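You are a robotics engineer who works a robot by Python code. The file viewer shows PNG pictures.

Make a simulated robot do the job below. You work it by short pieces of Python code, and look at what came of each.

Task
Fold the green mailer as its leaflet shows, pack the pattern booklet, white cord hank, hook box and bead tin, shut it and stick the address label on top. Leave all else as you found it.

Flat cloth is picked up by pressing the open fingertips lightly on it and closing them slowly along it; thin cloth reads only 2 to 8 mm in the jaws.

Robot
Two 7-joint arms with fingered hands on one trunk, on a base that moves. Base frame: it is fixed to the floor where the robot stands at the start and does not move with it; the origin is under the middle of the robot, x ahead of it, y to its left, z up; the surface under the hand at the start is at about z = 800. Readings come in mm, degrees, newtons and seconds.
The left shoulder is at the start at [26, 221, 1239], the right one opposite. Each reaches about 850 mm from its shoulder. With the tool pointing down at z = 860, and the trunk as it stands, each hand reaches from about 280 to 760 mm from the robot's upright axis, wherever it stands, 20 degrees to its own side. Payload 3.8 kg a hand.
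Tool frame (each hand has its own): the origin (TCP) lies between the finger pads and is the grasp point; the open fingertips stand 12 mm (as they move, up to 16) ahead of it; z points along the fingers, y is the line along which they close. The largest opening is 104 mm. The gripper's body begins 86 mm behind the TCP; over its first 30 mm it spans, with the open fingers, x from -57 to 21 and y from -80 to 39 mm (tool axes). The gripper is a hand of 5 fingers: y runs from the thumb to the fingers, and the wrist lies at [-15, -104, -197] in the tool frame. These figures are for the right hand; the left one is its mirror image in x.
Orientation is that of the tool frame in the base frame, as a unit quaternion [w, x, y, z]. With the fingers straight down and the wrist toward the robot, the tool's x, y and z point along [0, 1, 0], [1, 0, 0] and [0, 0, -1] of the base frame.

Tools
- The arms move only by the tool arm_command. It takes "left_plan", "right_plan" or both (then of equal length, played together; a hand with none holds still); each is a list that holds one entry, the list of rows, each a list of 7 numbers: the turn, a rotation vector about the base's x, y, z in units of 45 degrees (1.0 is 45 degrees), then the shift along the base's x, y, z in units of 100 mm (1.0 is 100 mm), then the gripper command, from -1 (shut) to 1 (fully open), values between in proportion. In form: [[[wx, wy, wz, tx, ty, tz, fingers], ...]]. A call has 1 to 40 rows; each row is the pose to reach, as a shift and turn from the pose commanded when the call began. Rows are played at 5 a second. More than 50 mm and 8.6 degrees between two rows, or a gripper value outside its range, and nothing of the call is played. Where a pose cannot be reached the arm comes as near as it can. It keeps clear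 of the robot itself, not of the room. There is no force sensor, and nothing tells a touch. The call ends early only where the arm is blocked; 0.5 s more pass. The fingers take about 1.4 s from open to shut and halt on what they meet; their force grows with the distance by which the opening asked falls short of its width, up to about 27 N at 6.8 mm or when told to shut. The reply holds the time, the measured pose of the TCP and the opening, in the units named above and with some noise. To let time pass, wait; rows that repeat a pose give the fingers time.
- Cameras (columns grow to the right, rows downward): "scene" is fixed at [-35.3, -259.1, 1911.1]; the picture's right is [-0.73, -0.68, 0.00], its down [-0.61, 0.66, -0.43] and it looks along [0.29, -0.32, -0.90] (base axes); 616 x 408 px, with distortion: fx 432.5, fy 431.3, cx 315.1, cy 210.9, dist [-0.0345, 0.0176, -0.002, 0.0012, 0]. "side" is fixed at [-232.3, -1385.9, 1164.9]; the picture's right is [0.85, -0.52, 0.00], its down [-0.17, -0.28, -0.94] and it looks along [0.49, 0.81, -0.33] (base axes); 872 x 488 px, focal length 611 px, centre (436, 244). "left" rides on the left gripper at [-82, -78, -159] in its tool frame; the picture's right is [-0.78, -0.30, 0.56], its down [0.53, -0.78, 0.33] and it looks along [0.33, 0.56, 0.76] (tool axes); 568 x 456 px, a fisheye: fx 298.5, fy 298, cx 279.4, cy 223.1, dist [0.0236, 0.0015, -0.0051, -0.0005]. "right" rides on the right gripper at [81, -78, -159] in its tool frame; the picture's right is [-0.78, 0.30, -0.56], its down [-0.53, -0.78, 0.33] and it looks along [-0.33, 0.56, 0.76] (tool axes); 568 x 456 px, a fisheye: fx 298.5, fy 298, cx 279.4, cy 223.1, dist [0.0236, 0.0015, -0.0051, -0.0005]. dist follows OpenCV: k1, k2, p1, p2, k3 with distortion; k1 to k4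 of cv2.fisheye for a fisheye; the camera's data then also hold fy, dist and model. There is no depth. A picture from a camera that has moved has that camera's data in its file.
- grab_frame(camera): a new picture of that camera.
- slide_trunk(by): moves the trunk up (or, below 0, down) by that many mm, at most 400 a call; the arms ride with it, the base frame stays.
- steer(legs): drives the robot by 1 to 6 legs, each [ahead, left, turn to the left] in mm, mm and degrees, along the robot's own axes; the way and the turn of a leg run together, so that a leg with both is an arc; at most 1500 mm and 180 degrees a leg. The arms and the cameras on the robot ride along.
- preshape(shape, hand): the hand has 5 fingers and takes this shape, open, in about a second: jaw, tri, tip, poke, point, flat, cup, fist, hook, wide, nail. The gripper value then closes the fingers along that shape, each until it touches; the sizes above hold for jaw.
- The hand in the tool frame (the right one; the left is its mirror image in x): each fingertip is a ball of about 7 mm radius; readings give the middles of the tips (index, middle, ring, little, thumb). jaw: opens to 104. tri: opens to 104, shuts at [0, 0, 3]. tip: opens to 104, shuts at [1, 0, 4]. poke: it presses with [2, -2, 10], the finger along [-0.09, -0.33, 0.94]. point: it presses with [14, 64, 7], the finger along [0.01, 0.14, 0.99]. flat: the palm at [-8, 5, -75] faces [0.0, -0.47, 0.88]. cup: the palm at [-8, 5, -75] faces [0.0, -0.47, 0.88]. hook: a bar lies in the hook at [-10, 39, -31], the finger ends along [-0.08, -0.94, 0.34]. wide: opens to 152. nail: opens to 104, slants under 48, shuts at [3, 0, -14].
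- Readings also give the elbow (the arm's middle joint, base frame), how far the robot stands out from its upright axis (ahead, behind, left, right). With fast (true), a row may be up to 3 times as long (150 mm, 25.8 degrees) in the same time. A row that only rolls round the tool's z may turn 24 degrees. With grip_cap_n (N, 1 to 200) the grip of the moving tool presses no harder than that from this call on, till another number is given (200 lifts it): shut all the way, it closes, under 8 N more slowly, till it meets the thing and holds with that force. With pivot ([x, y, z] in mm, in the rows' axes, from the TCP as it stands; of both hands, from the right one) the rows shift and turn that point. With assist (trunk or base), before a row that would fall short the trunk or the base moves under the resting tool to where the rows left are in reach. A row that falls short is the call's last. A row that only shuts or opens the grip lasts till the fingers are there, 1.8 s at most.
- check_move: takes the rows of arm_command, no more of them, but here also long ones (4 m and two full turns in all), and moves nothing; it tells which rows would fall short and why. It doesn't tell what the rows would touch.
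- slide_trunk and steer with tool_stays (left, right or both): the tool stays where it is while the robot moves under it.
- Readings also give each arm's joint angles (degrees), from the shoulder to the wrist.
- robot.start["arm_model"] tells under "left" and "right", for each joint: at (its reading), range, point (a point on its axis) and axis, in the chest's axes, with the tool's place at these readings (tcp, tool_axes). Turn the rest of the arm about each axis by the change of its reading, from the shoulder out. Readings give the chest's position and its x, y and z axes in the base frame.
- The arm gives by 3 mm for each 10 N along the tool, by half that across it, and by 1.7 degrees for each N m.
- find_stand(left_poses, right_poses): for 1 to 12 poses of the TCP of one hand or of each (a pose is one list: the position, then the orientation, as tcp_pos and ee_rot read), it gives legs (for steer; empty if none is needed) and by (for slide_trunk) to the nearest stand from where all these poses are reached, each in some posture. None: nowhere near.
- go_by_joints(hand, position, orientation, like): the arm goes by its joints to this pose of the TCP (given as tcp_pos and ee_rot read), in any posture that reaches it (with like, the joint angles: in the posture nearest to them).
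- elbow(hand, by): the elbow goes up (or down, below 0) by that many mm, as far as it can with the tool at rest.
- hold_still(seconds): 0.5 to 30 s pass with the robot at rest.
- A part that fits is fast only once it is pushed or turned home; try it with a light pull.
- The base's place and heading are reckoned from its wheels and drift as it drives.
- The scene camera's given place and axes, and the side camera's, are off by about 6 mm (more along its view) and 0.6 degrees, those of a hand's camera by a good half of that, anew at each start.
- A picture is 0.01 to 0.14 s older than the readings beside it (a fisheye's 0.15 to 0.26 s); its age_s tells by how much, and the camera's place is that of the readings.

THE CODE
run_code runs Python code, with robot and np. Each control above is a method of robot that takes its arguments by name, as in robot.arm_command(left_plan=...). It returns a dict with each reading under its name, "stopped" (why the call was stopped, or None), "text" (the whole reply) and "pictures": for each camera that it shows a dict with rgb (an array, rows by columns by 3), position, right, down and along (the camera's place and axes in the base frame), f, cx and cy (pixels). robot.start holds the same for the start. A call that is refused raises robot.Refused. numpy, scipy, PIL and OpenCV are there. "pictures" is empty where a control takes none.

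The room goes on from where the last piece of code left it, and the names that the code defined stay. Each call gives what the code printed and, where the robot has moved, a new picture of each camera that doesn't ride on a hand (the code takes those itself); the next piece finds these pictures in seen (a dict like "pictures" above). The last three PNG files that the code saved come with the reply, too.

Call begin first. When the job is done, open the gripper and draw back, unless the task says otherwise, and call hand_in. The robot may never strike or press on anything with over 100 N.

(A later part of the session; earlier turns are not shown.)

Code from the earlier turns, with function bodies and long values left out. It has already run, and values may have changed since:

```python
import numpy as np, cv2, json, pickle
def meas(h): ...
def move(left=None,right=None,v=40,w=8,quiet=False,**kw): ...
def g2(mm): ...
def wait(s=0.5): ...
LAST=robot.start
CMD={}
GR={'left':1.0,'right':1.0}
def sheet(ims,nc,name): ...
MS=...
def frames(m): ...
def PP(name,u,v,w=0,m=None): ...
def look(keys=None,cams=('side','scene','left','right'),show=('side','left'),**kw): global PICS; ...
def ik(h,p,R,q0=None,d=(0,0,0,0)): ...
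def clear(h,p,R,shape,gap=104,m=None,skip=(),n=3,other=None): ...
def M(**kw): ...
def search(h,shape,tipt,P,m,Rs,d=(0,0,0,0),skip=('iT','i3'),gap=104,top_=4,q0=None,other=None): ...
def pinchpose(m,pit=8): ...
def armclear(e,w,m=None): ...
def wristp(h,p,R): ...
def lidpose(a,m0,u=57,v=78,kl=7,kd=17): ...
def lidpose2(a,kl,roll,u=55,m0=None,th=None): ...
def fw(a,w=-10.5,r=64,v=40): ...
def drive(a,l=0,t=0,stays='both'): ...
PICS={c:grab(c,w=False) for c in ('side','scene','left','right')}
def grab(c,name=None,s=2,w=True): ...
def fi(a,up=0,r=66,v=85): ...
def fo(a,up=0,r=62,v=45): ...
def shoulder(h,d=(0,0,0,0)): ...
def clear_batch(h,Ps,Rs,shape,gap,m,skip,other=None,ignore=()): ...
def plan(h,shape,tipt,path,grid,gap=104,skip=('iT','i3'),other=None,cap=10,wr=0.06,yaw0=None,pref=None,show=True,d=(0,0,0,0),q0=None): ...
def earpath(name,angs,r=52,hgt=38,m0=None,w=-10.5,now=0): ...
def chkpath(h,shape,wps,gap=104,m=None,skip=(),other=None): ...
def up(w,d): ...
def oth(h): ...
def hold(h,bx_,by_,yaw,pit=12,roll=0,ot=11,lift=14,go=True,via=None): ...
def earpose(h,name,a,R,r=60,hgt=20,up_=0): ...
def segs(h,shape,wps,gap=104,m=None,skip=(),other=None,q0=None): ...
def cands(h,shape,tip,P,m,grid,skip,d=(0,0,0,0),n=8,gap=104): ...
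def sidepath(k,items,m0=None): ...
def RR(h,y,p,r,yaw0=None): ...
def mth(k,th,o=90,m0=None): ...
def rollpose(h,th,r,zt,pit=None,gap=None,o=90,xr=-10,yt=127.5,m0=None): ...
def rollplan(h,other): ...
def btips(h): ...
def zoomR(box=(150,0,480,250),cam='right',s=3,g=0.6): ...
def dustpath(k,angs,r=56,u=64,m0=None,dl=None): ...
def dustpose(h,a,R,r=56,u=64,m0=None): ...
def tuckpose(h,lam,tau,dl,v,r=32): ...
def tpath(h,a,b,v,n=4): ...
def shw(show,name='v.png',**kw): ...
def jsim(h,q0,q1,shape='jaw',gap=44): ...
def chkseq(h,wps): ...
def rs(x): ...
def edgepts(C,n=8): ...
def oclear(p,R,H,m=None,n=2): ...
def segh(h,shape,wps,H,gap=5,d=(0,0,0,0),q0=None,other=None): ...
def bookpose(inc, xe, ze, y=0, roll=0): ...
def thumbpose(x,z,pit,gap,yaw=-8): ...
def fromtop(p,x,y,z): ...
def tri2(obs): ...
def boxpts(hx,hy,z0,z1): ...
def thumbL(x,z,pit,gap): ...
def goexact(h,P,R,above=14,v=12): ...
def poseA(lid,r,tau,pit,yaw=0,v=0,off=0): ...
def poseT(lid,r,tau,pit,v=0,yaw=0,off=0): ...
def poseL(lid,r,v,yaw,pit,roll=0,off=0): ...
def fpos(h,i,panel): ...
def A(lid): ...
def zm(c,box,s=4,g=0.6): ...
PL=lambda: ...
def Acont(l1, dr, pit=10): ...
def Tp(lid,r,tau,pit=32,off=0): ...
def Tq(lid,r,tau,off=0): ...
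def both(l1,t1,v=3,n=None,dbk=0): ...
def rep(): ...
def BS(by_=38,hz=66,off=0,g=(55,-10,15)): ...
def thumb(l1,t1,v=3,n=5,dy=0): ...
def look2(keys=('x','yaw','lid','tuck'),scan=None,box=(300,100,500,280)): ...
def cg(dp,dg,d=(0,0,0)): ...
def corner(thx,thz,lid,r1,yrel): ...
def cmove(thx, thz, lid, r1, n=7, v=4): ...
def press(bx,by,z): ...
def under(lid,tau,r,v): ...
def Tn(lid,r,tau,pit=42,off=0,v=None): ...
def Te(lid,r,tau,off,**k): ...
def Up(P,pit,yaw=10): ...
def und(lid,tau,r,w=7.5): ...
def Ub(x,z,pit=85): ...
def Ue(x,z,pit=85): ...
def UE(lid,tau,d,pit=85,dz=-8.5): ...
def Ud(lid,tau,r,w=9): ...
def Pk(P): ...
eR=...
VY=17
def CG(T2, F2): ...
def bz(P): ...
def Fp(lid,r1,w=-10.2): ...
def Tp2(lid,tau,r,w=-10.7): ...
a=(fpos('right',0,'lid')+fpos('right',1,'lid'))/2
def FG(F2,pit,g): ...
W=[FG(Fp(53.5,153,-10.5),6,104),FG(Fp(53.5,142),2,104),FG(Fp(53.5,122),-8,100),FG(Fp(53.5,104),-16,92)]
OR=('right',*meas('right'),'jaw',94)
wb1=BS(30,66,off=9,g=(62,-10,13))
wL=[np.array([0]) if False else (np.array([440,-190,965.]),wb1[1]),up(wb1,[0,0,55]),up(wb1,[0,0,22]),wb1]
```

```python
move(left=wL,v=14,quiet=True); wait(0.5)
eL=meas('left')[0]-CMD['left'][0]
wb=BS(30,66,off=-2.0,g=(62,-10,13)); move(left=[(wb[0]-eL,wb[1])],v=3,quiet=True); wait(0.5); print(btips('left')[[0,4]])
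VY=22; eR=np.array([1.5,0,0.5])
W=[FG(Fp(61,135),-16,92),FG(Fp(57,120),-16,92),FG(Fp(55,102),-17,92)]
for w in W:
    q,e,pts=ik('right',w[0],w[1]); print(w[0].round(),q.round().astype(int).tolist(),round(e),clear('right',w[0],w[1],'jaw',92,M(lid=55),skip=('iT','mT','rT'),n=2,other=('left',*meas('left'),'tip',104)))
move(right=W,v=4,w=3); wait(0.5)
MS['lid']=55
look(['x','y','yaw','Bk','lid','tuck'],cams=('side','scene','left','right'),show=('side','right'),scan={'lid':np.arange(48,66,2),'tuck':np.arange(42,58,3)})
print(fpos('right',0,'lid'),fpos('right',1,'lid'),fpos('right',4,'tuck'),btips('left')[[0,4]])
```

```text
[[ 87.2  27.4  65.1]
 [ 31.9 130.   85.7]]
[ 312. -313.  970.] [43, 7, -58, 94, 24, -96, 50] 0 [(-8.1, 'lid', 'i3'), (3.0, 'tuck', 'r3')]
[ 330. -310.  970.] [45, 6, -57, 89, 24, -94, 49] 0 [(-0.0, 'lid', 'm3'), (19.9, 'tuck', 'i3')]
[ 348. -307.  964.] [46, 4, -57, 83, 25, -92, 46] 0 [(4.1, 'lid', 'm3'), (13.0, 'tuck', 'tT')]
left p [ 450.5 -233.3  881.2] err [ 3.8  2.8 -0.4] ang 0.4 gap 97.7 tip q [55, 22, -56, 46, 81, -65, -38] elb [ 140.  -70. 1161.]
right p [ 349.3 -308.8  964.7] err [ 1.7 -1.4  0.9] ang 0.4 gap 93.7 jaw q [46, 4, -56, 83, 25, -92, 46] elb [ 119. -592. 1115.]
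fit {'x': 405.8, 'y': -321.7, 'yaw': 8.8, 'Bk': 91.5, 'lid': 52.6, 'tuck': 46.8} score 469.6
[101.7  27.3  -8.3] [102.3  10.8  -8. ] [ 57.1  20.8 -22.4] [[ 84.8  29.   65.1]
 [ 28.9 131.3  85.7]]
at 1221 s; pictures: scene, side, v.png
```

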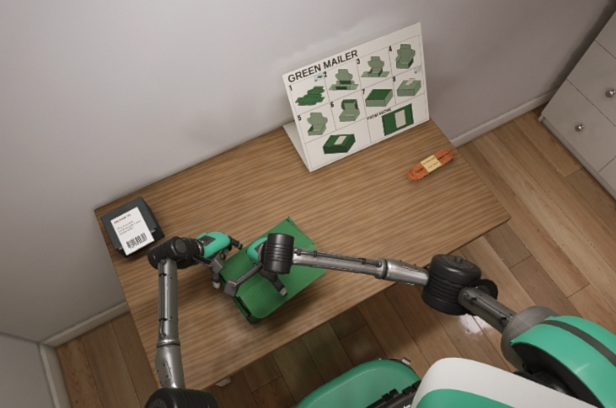

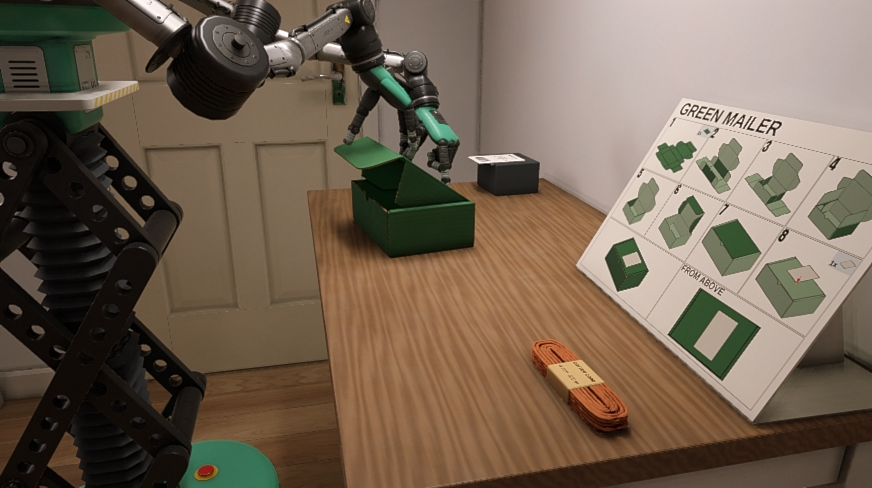

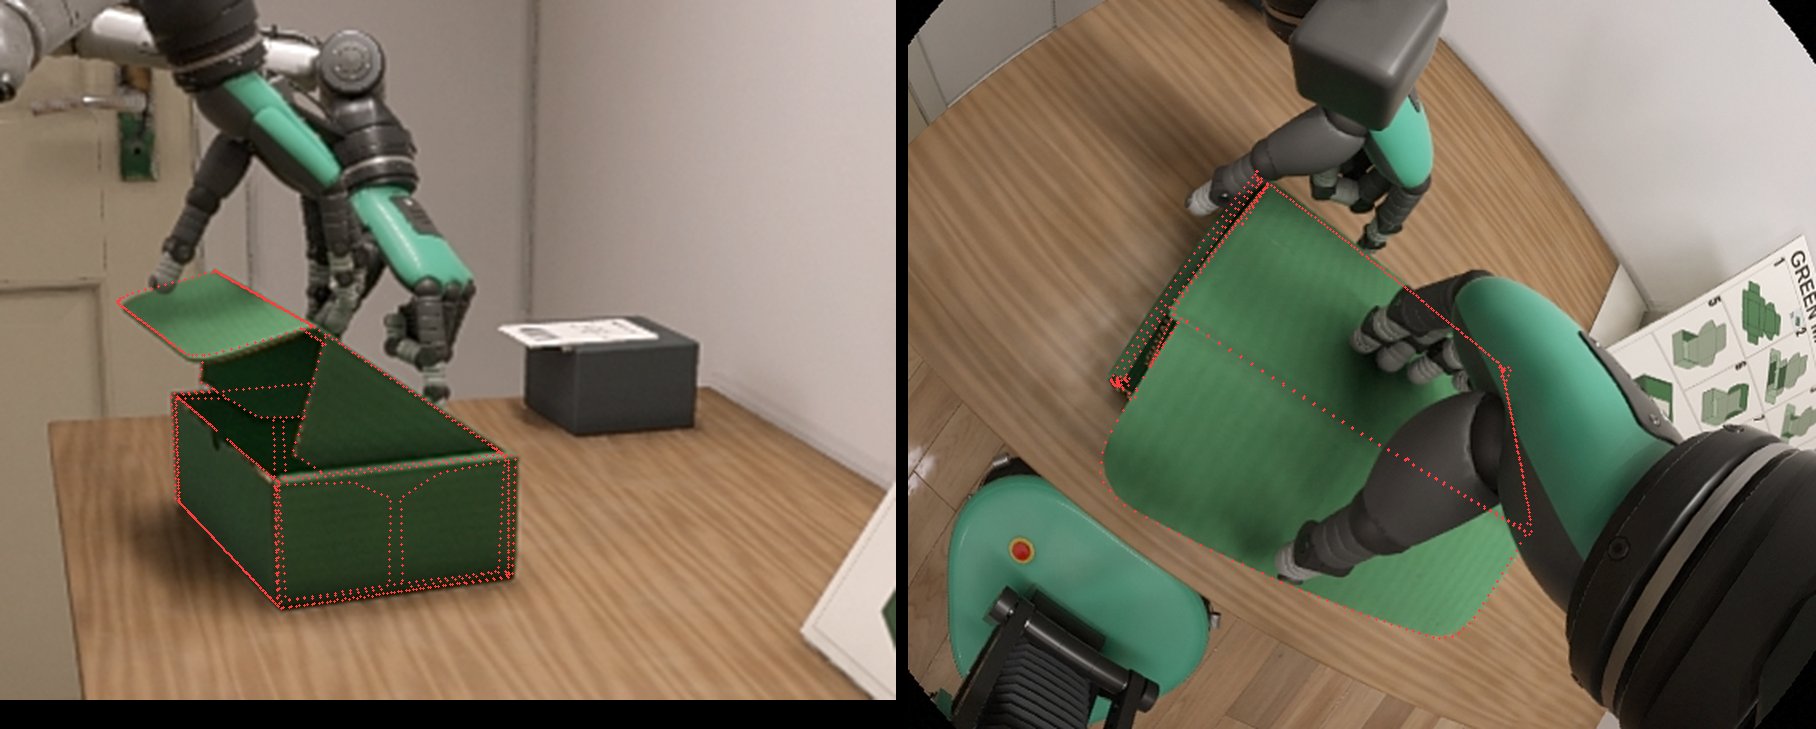

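```python
eR=np.array([1.2,-0.5,0.7])
W=[CG(Tp2(53,t,r),Fp(53,102,-9)) for t,r in ((47,56),(57,55.5),(67,55),(77,54.5),(88,54))]
move(right=W,v=4,w=3); print(btips('right')[4],LAST['right_fingertips'][4]); wait(2.5); print(btips('right')[4],LAST['right_fingertips'][4],(GR['right']+1)*52)
MS['tuck']=86
look(['x','y','yaw','Bk','F','lid','tuck'],cams=('side','scene','left','right'),show=('side','right'),scan={'lid':np.arange(48,62,2),'tuck':np.arange(70,100,3)}); rep()
print(fpos('right',0,'lid'),fpos('right',1,'lid'),btips('left')[[0,4]])
```

```text
left p [ 450.7 -233.4  881.5] err [ 3.9  2.8 -0.1] ang 0.4 gap 97.7 tip q [55, 22, -56, 46, 81, -65, -38] elb [ 141.  -69. 1164.]
right p [ 356.2 -307.2  940.5] err [ 0.7 -0.6  0.6] ang 0.3 gap 70.5 jaw q [37, 14, -67, 98, -2, -75, 62] elb [  77. -640. 1085.]
[-86.   22.4 126.8] [0.4, -40.4, 3.0]
[-88.4  22.3 126.3] [0.4, -43.4, 3.0] 70.53898906882914
fit {'x': 403.2, 'y': -317.5, 'yaw': 11.5, 'Bk': 88.8, 'F': 93.9, 'lid': 61.1, 'tuck': 76.5} score 550.4
L [-8.9 29.5  5.9] T [42.  21.2 -9.3]
tip outer [-103.4   -0.    99.2] F top inner [-69.6   0.   76.1] thumb [-85.7  21.2 126.5]
[100.2  23.  -16.5] [101.8   6.6 -17.2] [[ 82.1  29.5  65.7]
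 [ 37.  125.1  85.8]]
at 1231 s; pictures: scene, side, v.png
```

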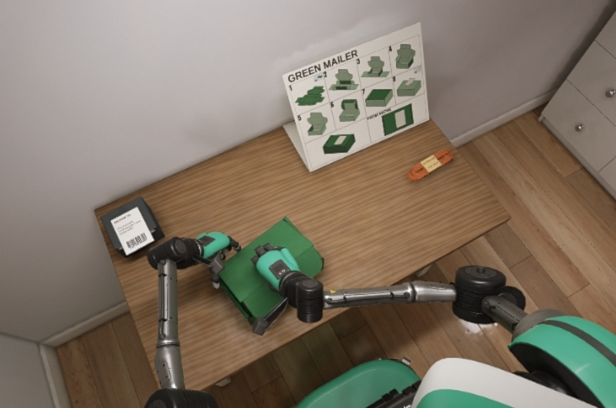

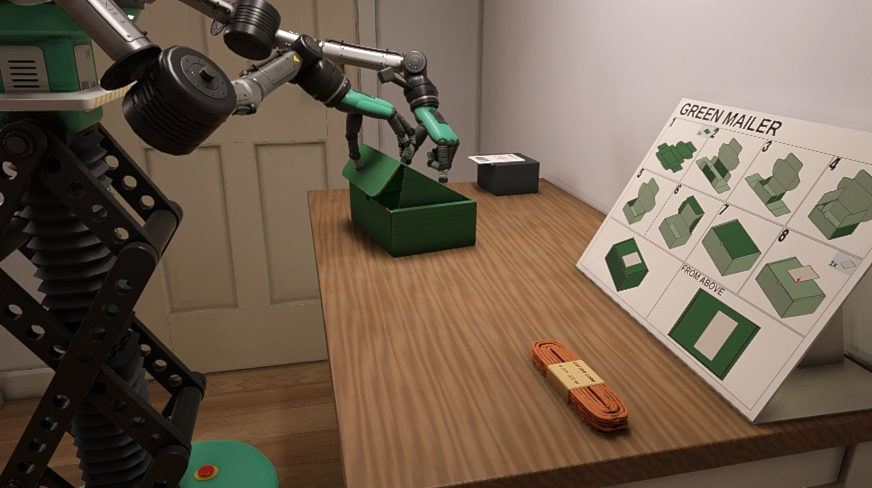

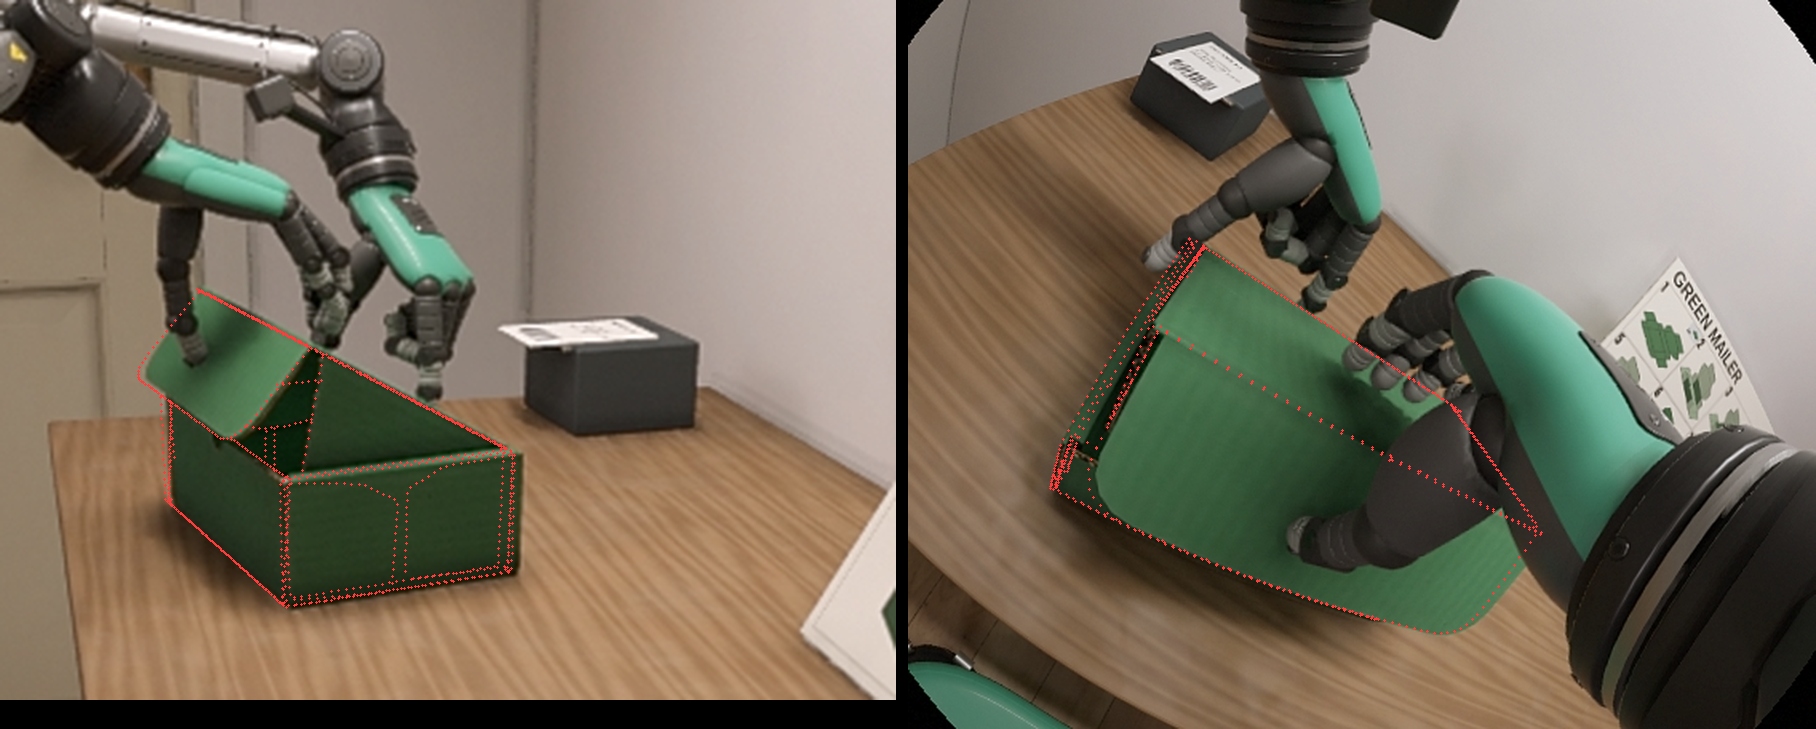

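```python
MS['F']=90; MS['Bk']=89.5; MS['lid']=60.4; VY=23
print(Tp2(60.4,76.5,42),Tp2(56,95,41),Tp2(56,104,40))
W=[CG(Tp2(l,t,r),Fp(55.5,102,-9)) for l,t,r in ((59,83,42),(57.5,89,41.5),(56,96,41))]
move(right=W,v=3,w=3); print(btips('right')[4],LAST['right_fingertips'][4]); wait(2.5); print(btips('right')[4],LAST['right_fingertips'][4],(GR['right']+1)*52)
MS['tuck']=94; MS['lid']=56
look2(keys=('x','y','yaw','lid','tuck')); print(btips('left')[[0,4]])
```

```text
[-87.71083442 127.53319345] [-74.13318027 130.17122186] [-68.55558964 127.0947506 ]
left p [ 450.3 -233.2  881.3] err [ 3.5  3.  -0.3] ang 0.4 gap 92.0 tip q [55, 22, -56, 46, 81, -65, -38] elb [ 138.  -67. 1162.]
right p [ 361.2 -302.8  943. ] err [ 1.4 -0.8  1.8] ang 0.4 gap 63.0 jaw q [39, 13, -66, 97, 1, -74, 58] elb [  88. -637. 1091.]
[-77.3  21.7 129.9] [-0.9, -40.1, 3.4]
[-75.7  22.1 131.1] [-0.3, -38.6, 2.5] 58.39047102121626
fit {'x': 404.7, 'y': -317.9, 'yaw': 11.0, 'lid': 56.9, 'tuck': 89.6} score 329.9
L [-9.1 31.   4.3] T [ 40.3  22.2 -10.6]
tip outer [-90.   0.  99.] F top inner [-74.9   0.   76.4] thumb [-77.3  22.2 131.1]
fingers on lid [101.8  29.8  -9.6] [103.8  11.9 -10.9] gap 59.7 [[6.8, 36.0, 5.8], [-11.1, 35.3, 3.5], [-27.1, 35.9, 0.5], [-42.2, 39.5, -11.7], [-0.3, -38.6, 2.5]]
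[[ 81.5  31.   66.7]
 [ 32.8 128.6  87.4]]
at 1238 s; pictures: scene, side, c.png
```

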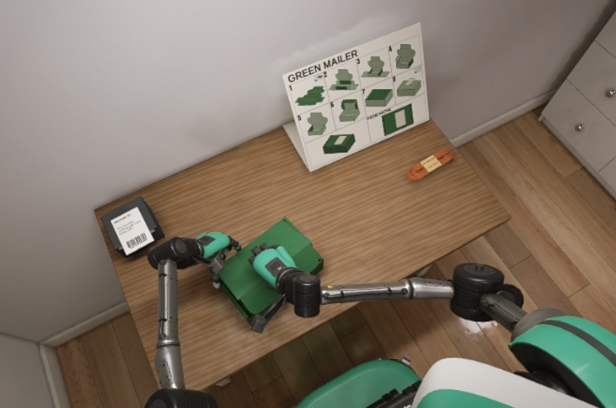

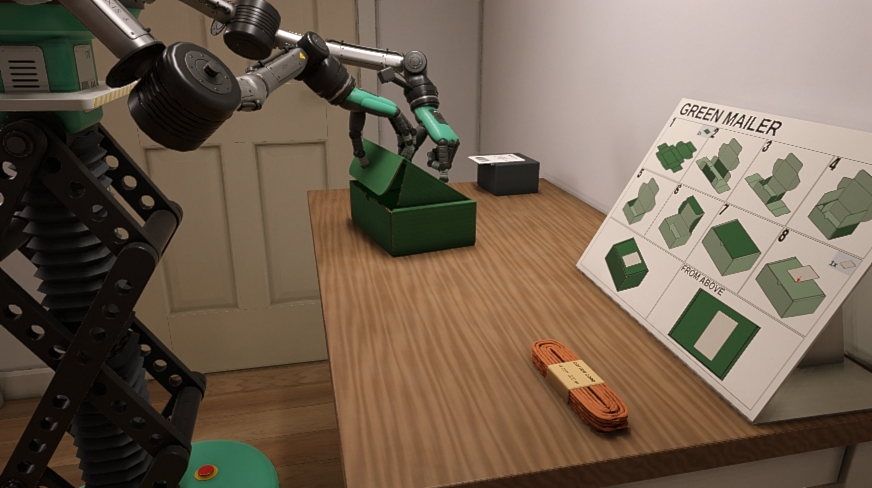

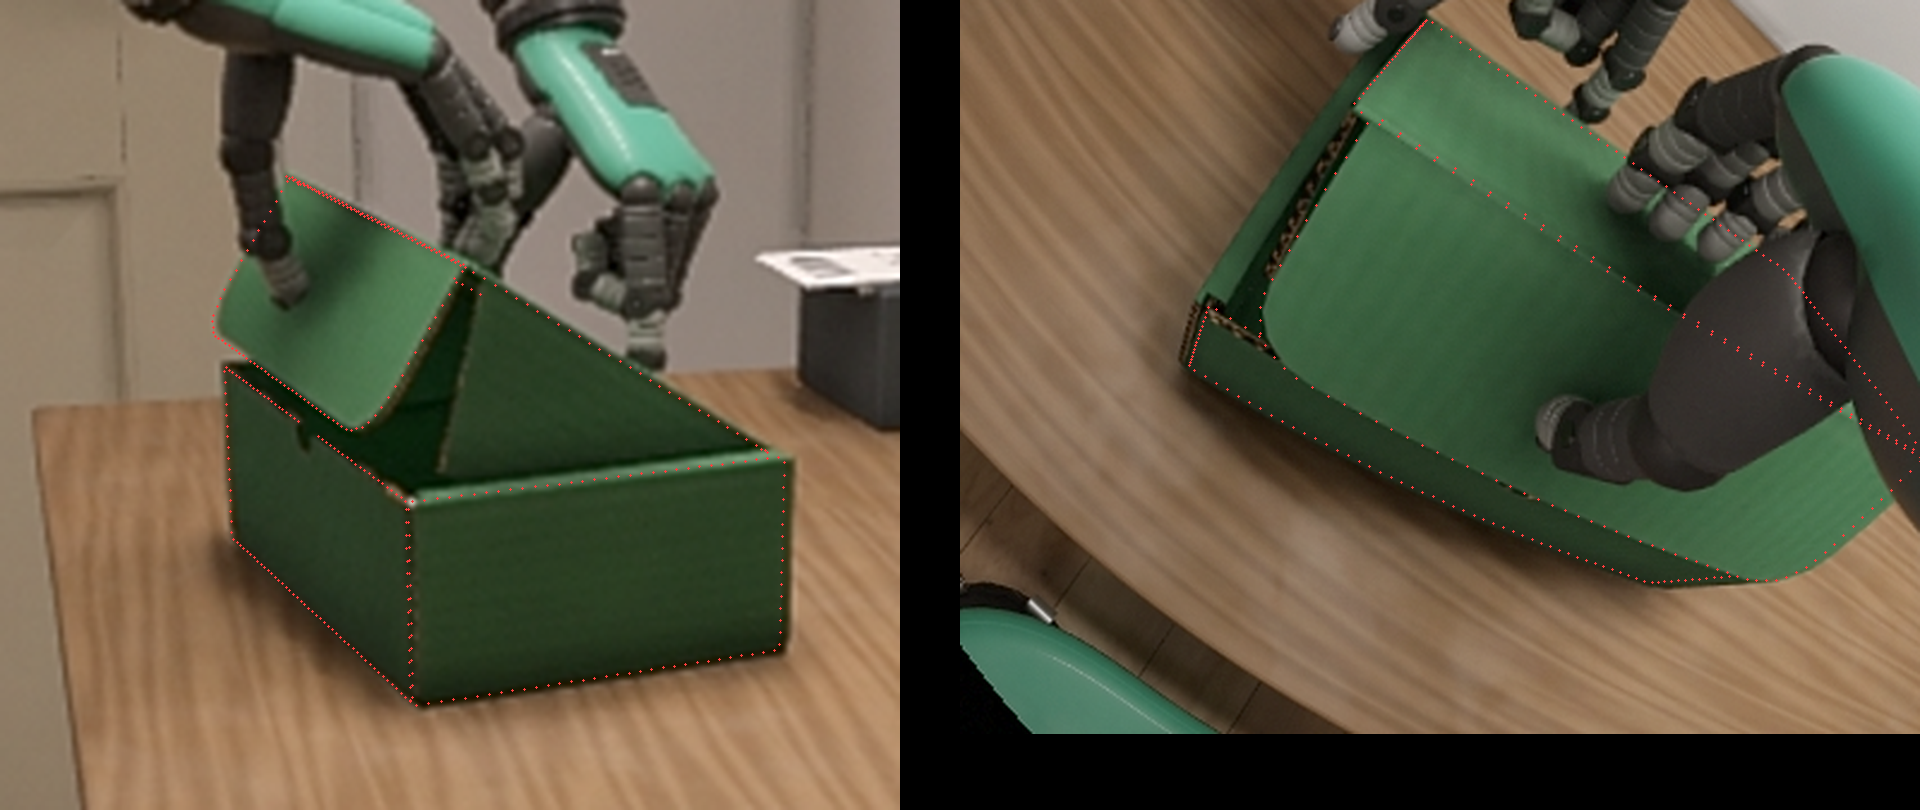

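```python
W=[CG(Tp2(l,t,r),Fp(l-0.5,101,-9)) for l,t,r in ((57,98,40.5),(58,102,40),(58.7,105.5,40))]
move(right=W,v=3,w=3); print(btips('right')[4],LAST['right_fingertips'][4]); wait(2); print(btips('right')[4],LAST['right_fingertips'][4],(GR['right']+1)*52)
MS['tuck']=102; MS['lid']=59
look2(keys=('x','y','yaw','lid','tuck')); print(btips('left')[[0,4]])
```

```text
left p [ 448.3 -231.   882.9] err [1.6 5.2 1.3] ang 0.4 gap 92.4 tip q [55, 22, -56, 46, 81, -65, -38] elb [ 138.  -67. 1162.]
right p [ 362.  -303.2  935.5] err [ 0.1 -1.2  1.5] ang 0.4 gap 54.4 jaw q [36, 14, -68, 97, -6, -70, 62] elb [  77. -644. 1081.]
[-71.3  22.7 121.1] [0.2, -34.0, 2.8]
[-72.2  23.6 120.5] [0.7, -35.2, 2.9] 53.840973523915736
fit {'x': 405.2, 'y': -317.8, 'yaw': 10.8, 'lid': 59.0, 'tuck': 102.0} score 338.9
L [-10.1  30.    5.5] T [ 39.7  23.4 -11.3]
tip outer [-76.5   0.   85.5] F top inner [-74.9  -0.   76.4] thumb [-72.8  23.4 120.5]
fingers on lid [100.3  29.7 -10. ] [101.8  11.7  -9.7] gap 55.0 [[6.8, 35.3, 4.7], [-11.2, 34.0, 3.8], [-27.0, 34.5, 0.5], [-42.0, 36.1, -11.9], [0.7, -35.2, 2.9]]
[[ 82.   30.   65.4]
 [ 33.4 126.7  86. ]]
at 1245 s; pictures: scene, side, c.png
```

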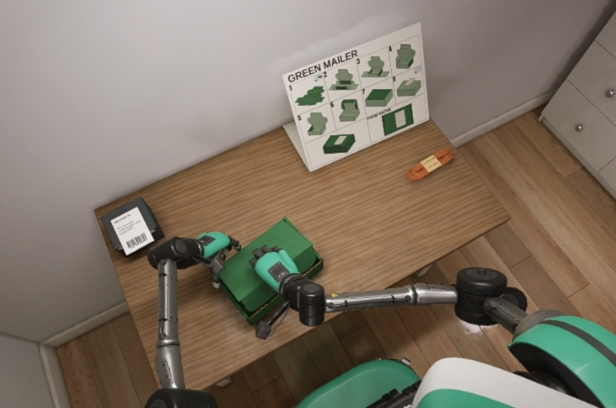

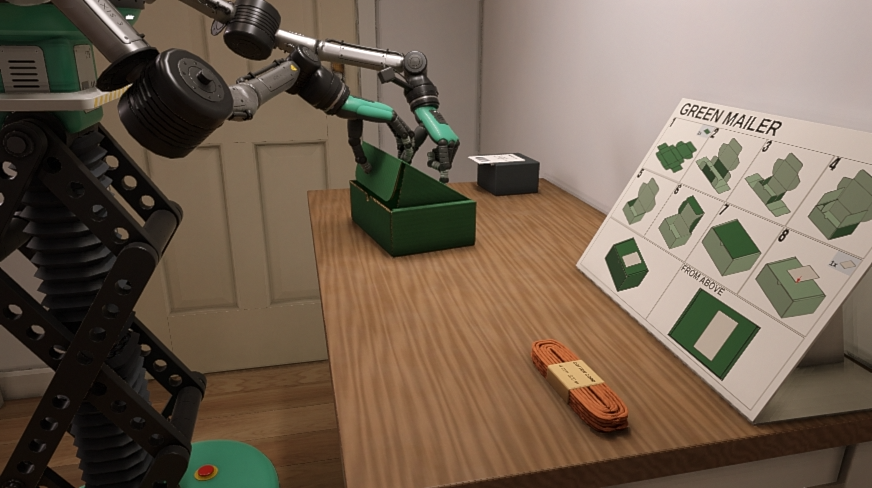

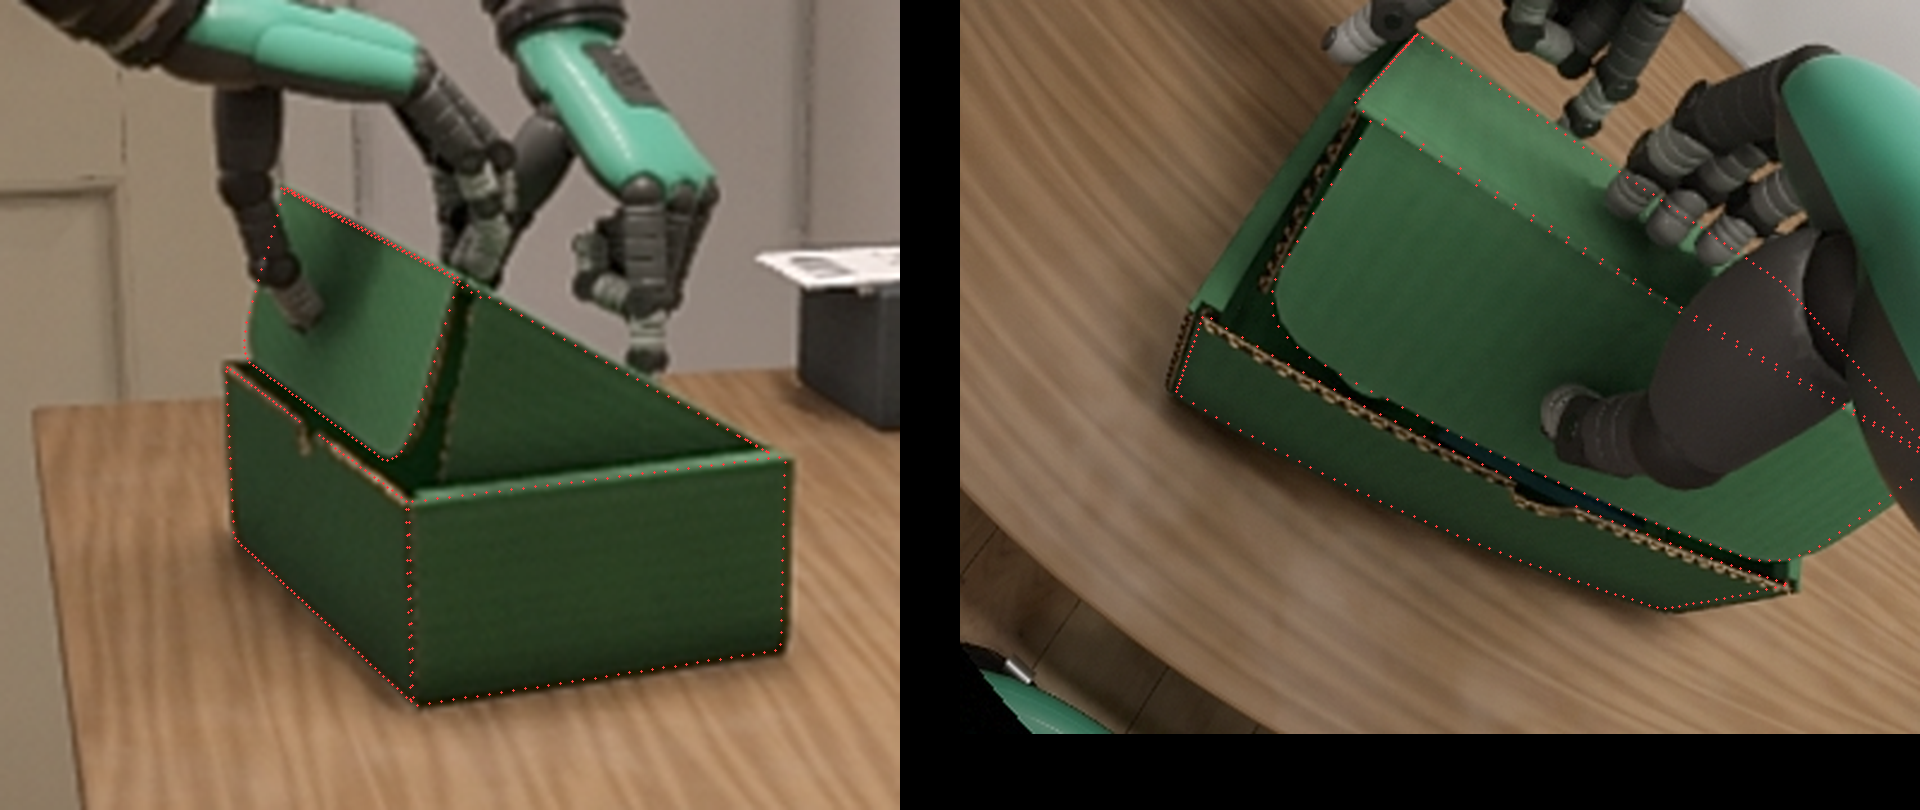

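```python
W=[CG(Tp2(l,t,r),Fp(l-0.5,101,-9)) for l,t,r in ((59,109,40),(61,109,40),(63,109,39.5),(66,108.5,39))]
move(right=W,v=2.5,w=3); print(btips('right')[4],LAST['right_fingertips'][4])
MS['tuck']=105; MS['lid']=66
look2(keys=('x','y','yaw','lid','tuck'),scan={'lid':np.arange(60,70,1.5),'tuck':np.arange(98,113,2)}); print(btips('left')[[0,4]])
```

```text
left p [ 448.7 -233.6  882.8] err [2.  2.6 1.2] ang 0.3 gap 99.3 tip q [55, 22, -56, 46, 81, -65, -38] elb [ 142.  -67. 1163.]
right p [ 358.6 -304.7  918.4] err [ 1.  -2.  -0.6] ang 0.4 gap 51.5 jaw q [33, 16, -72, 97, -19, -65, 71] elb [  63. -652. 1072.]
[-74.6  22.4  98.8] [0.7, -35.2, 2.9]
fit {'x': 406.1, 'y': -317.0, 'yaw': 10.3, 'lid': 66.8, 'tuck': 107.2} score 341.7
L [-8.2 23.   4.7] T [ 39.7  21.2 -13.4]
tip outer [-69.6   0.   63.5] F top inner [-74.9   0.   76.4] thumb [-75.8  21.2  98.8]
fingers on lid [100.9  27.   -8.8] [101.9  10.2  -8.3] gap 51.5 [[6.2, 33.2, 4.4], [-10.6, 32.0, 4.0], [-27.0, 28.9, 0.2], [-42.0, 29.8, -12.7], [0.7, -35.2, 2.9]]
[[ 82.2  23.   67.6]
 [ 29.6 126.1  87.5]]
at 1249 s; pictures: scene, side, c.png
```

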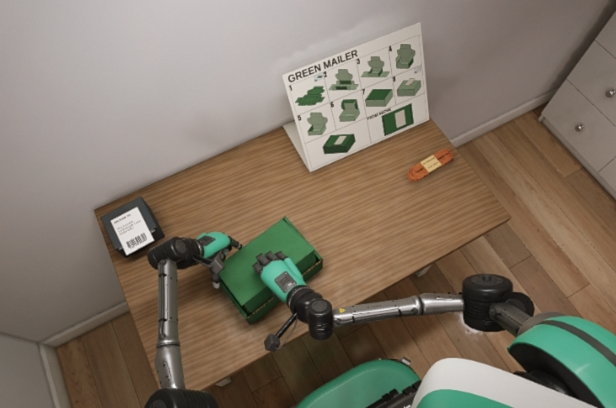

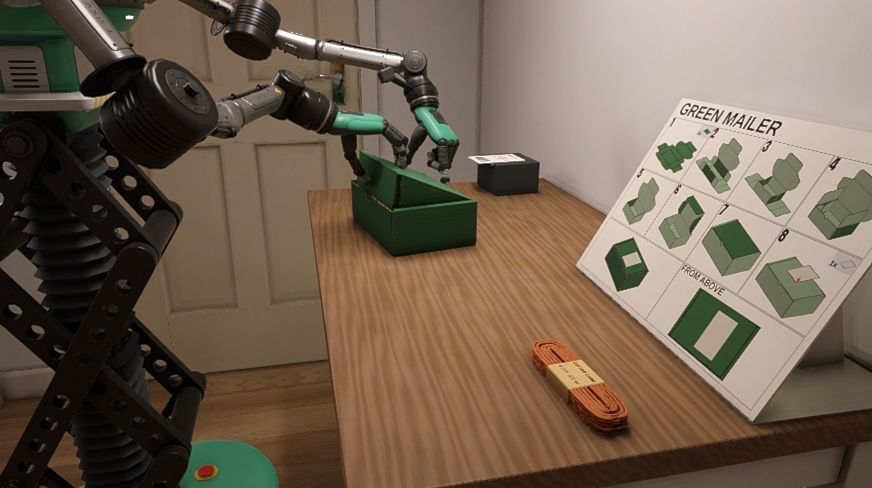

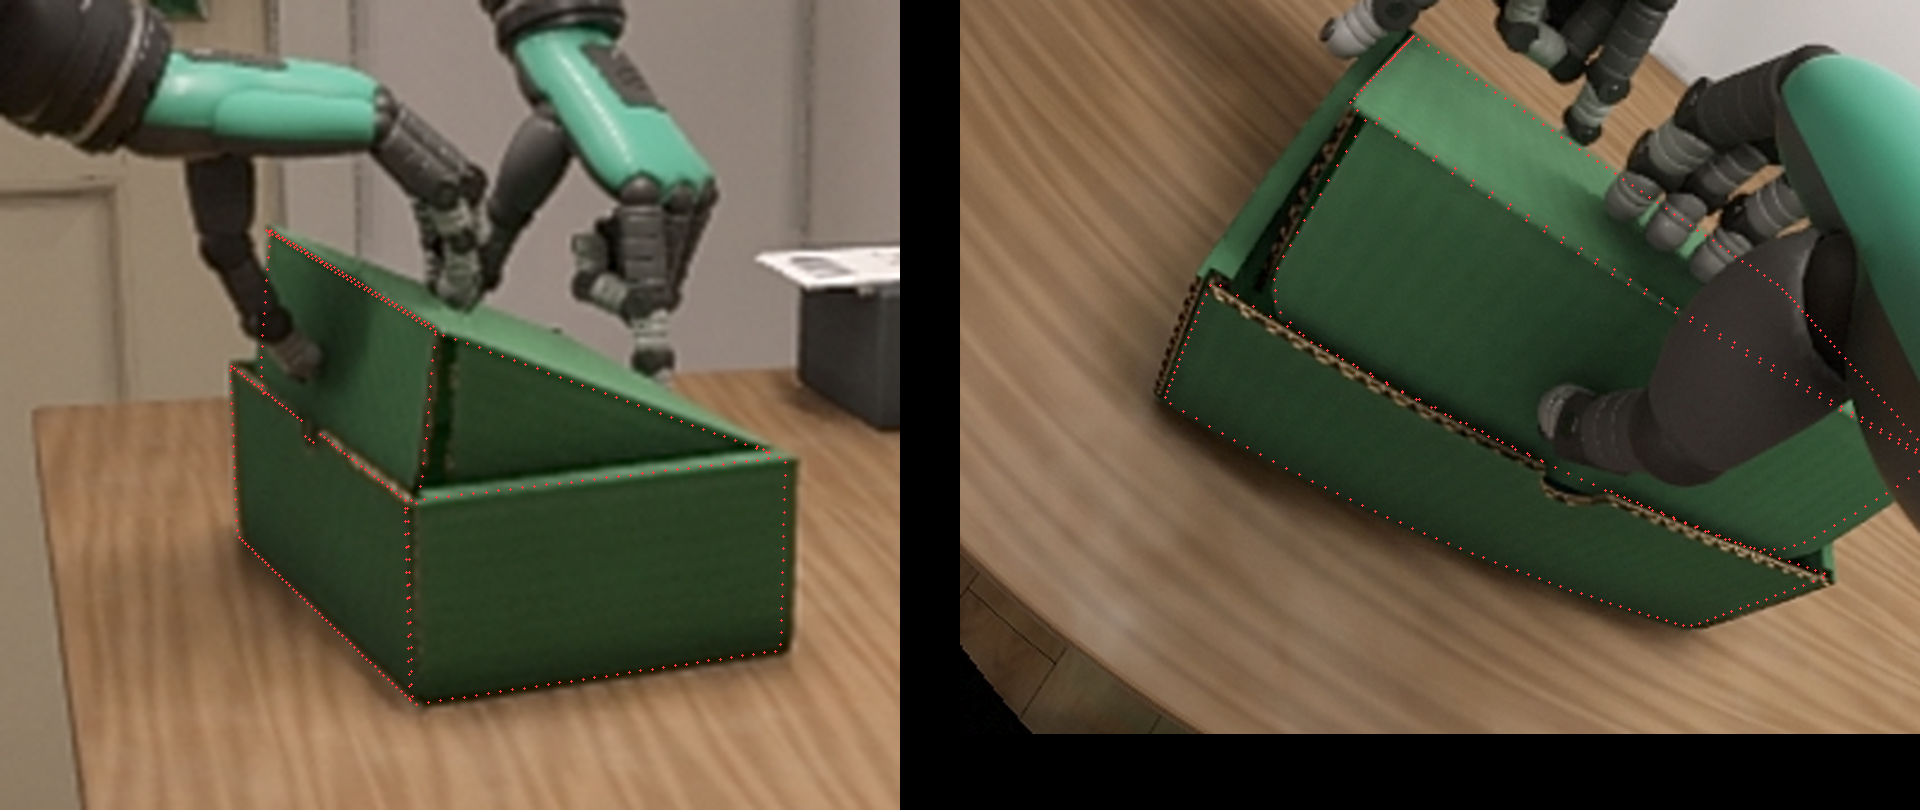

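```python
W=[CG(np.array([-84,101.]),Fp(68,101,-9)),CG(np.array([-100,108.]),Fp(71,101,-9)),CG(np.array([-112,108.]),Fp(77,101,-9)),CG(np.array([-116,102.]),Fp(84,101,-9.5))]
move(right=W,v=3,w=3,grip_cap_n=12); print(btips('right')[[0,1,4]])
MS['tuck']=95; MS['lid']=84
for lid in (88,91,93):
    move(right=[CG(np.array([-117,100.]),Fp(lid,101,-9.5))],v=2,quiet=True); wait(0.5)
    print((meas('right')[0]-CMD['right'][0]).round(1),btips('right')[:3].tolist())
PICS['side']=grab('side'); PICS['right']=grab('right',w=False)
sheet([zm('side',(320,130,500,280),5),zm('right',(0,130,400,456),2.3)],2,'c.png')
```

```text
left p [ 448.6 -233.3  882.4] err [1.8 2.8 0.8] ang 0.3 gap 98.6 tip q [55, 22, -56, 46, 81, -65, -38] elb [ 142.  -67. 1163.]
right p [ 335.5 -306.7  903.7] err [ 2.5 -0.5 -1.1] ang 0.5 gap 81.4 jaw q [37, 11, -64, 92, 10, -78, 54] elb [  85. -623. 1086.]
[[ -20.9   29.3   93.5]
 [ -19.8   12.3   94.3]
 [-116.4   23.   100.4]]
[ 3.2 -0.9  2.3] [[-21.7, 28.8, 89.8], [-22.7, 10.9, 90.5], [-21.3, -5.0, 93.3]]
[ 1.8 -1.8  2.8] [[-24.0, 28.2, 84.9], [-23.3, 10.5, 85.0], [-22.5, -6.4, 88.3]]
[1.6 0.1 3.8] [[-24.0, 30.1, 83.1], [-24.5, 12.4, 83.5], [-22.5, -4.6, 86.2]]
at 1255 s; pictures: scene, side, c.png
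```

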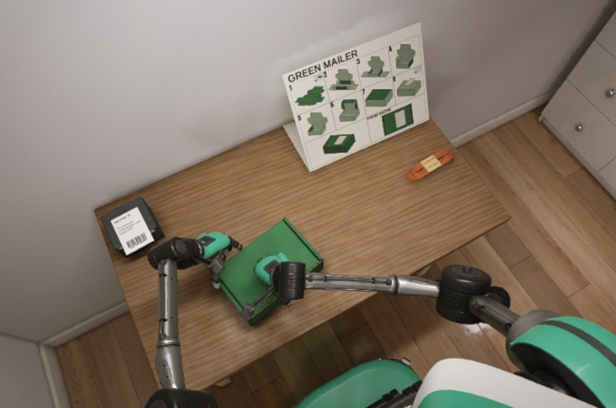

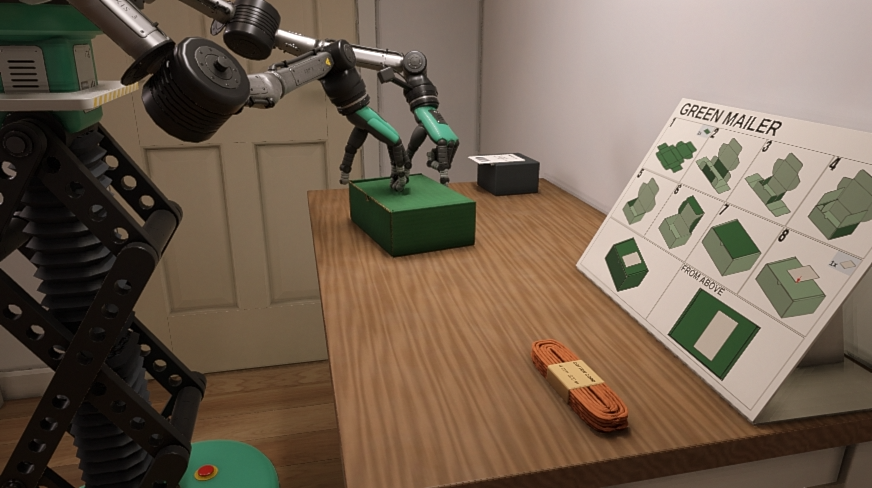

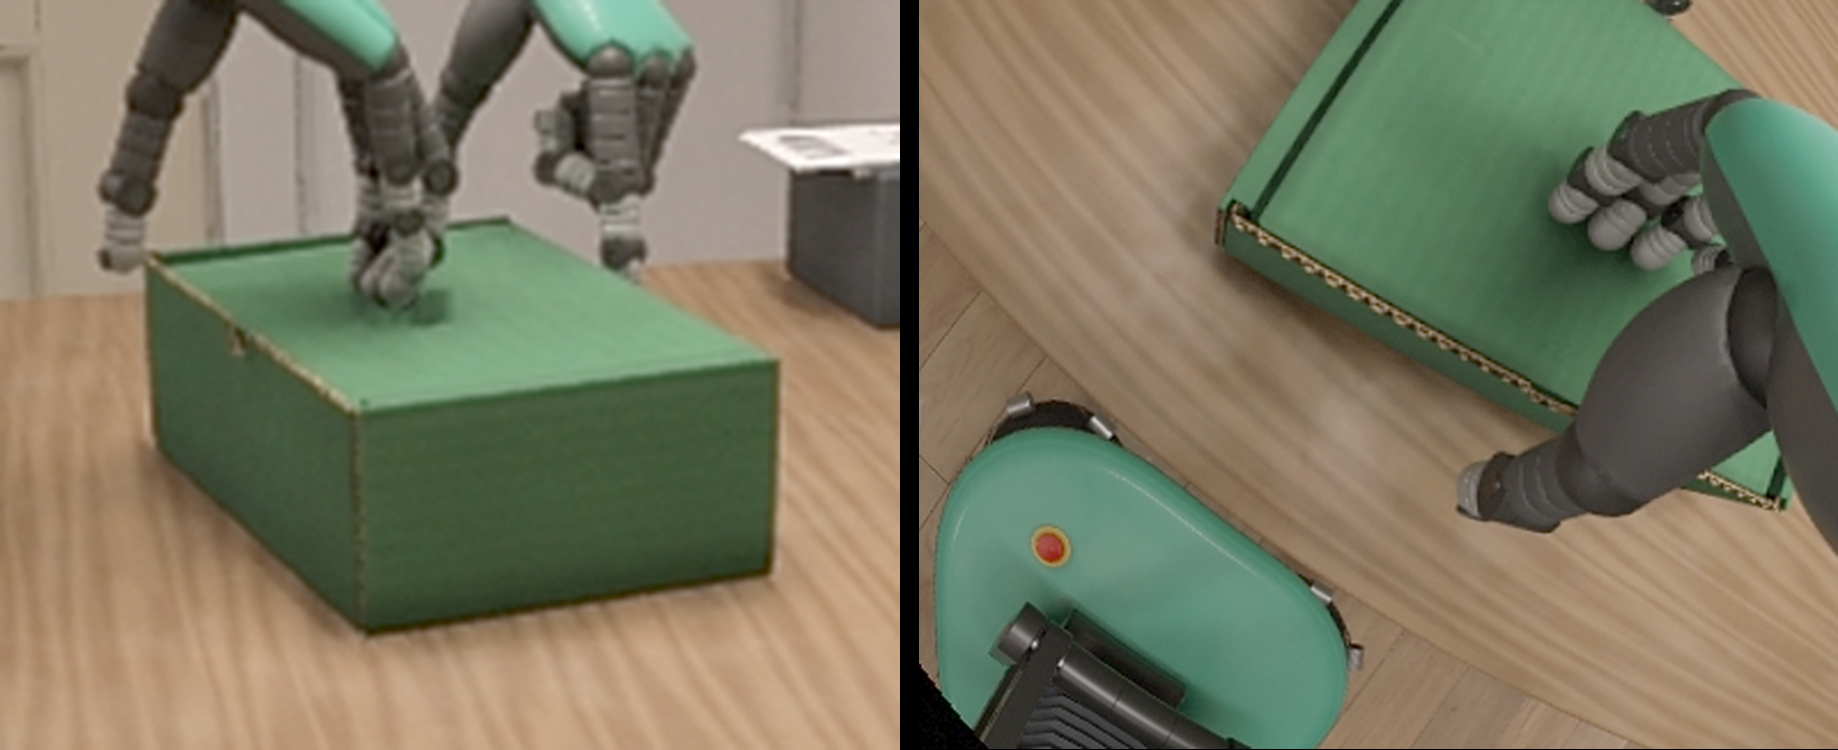

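```python
MS['lid']=91; MS['tuck']=90
move(left=[up(CMD['left'],[8,7,4]),up(CMD['left'],[8,16,50]),up(CMD['left'],[-25,100,75])],v=10,quiet=True)
wait(3)
ims=[]
for dz in (7,6,10,20):
    move(right=[up(CMD['right'],[0,0,dz])],v=2 if dz<10 else 5,quiet=True); wait(1.0)
    PICS['side']=grab('side'); ims.append(zm('side',(320,130,500,280),5)); print(btips('right')[:2].tolist())
sheet(ims,2,'c.png')
```

```text
[[-23.5, 28.0, 86.0], [-23.2, 11.2, 85.2]]
[[-24.5, 28.8, 93.1], [-24.2, 12.0, 92.3]]
[[-25.1, 28.7, 101.7], [-24.8, 11.9, 100.9]]
[[-23.8, 27.3, 123.4], [-23.5, 10.5, 122.6]]
at 1271 s; pictures: scene, side, c.png
```

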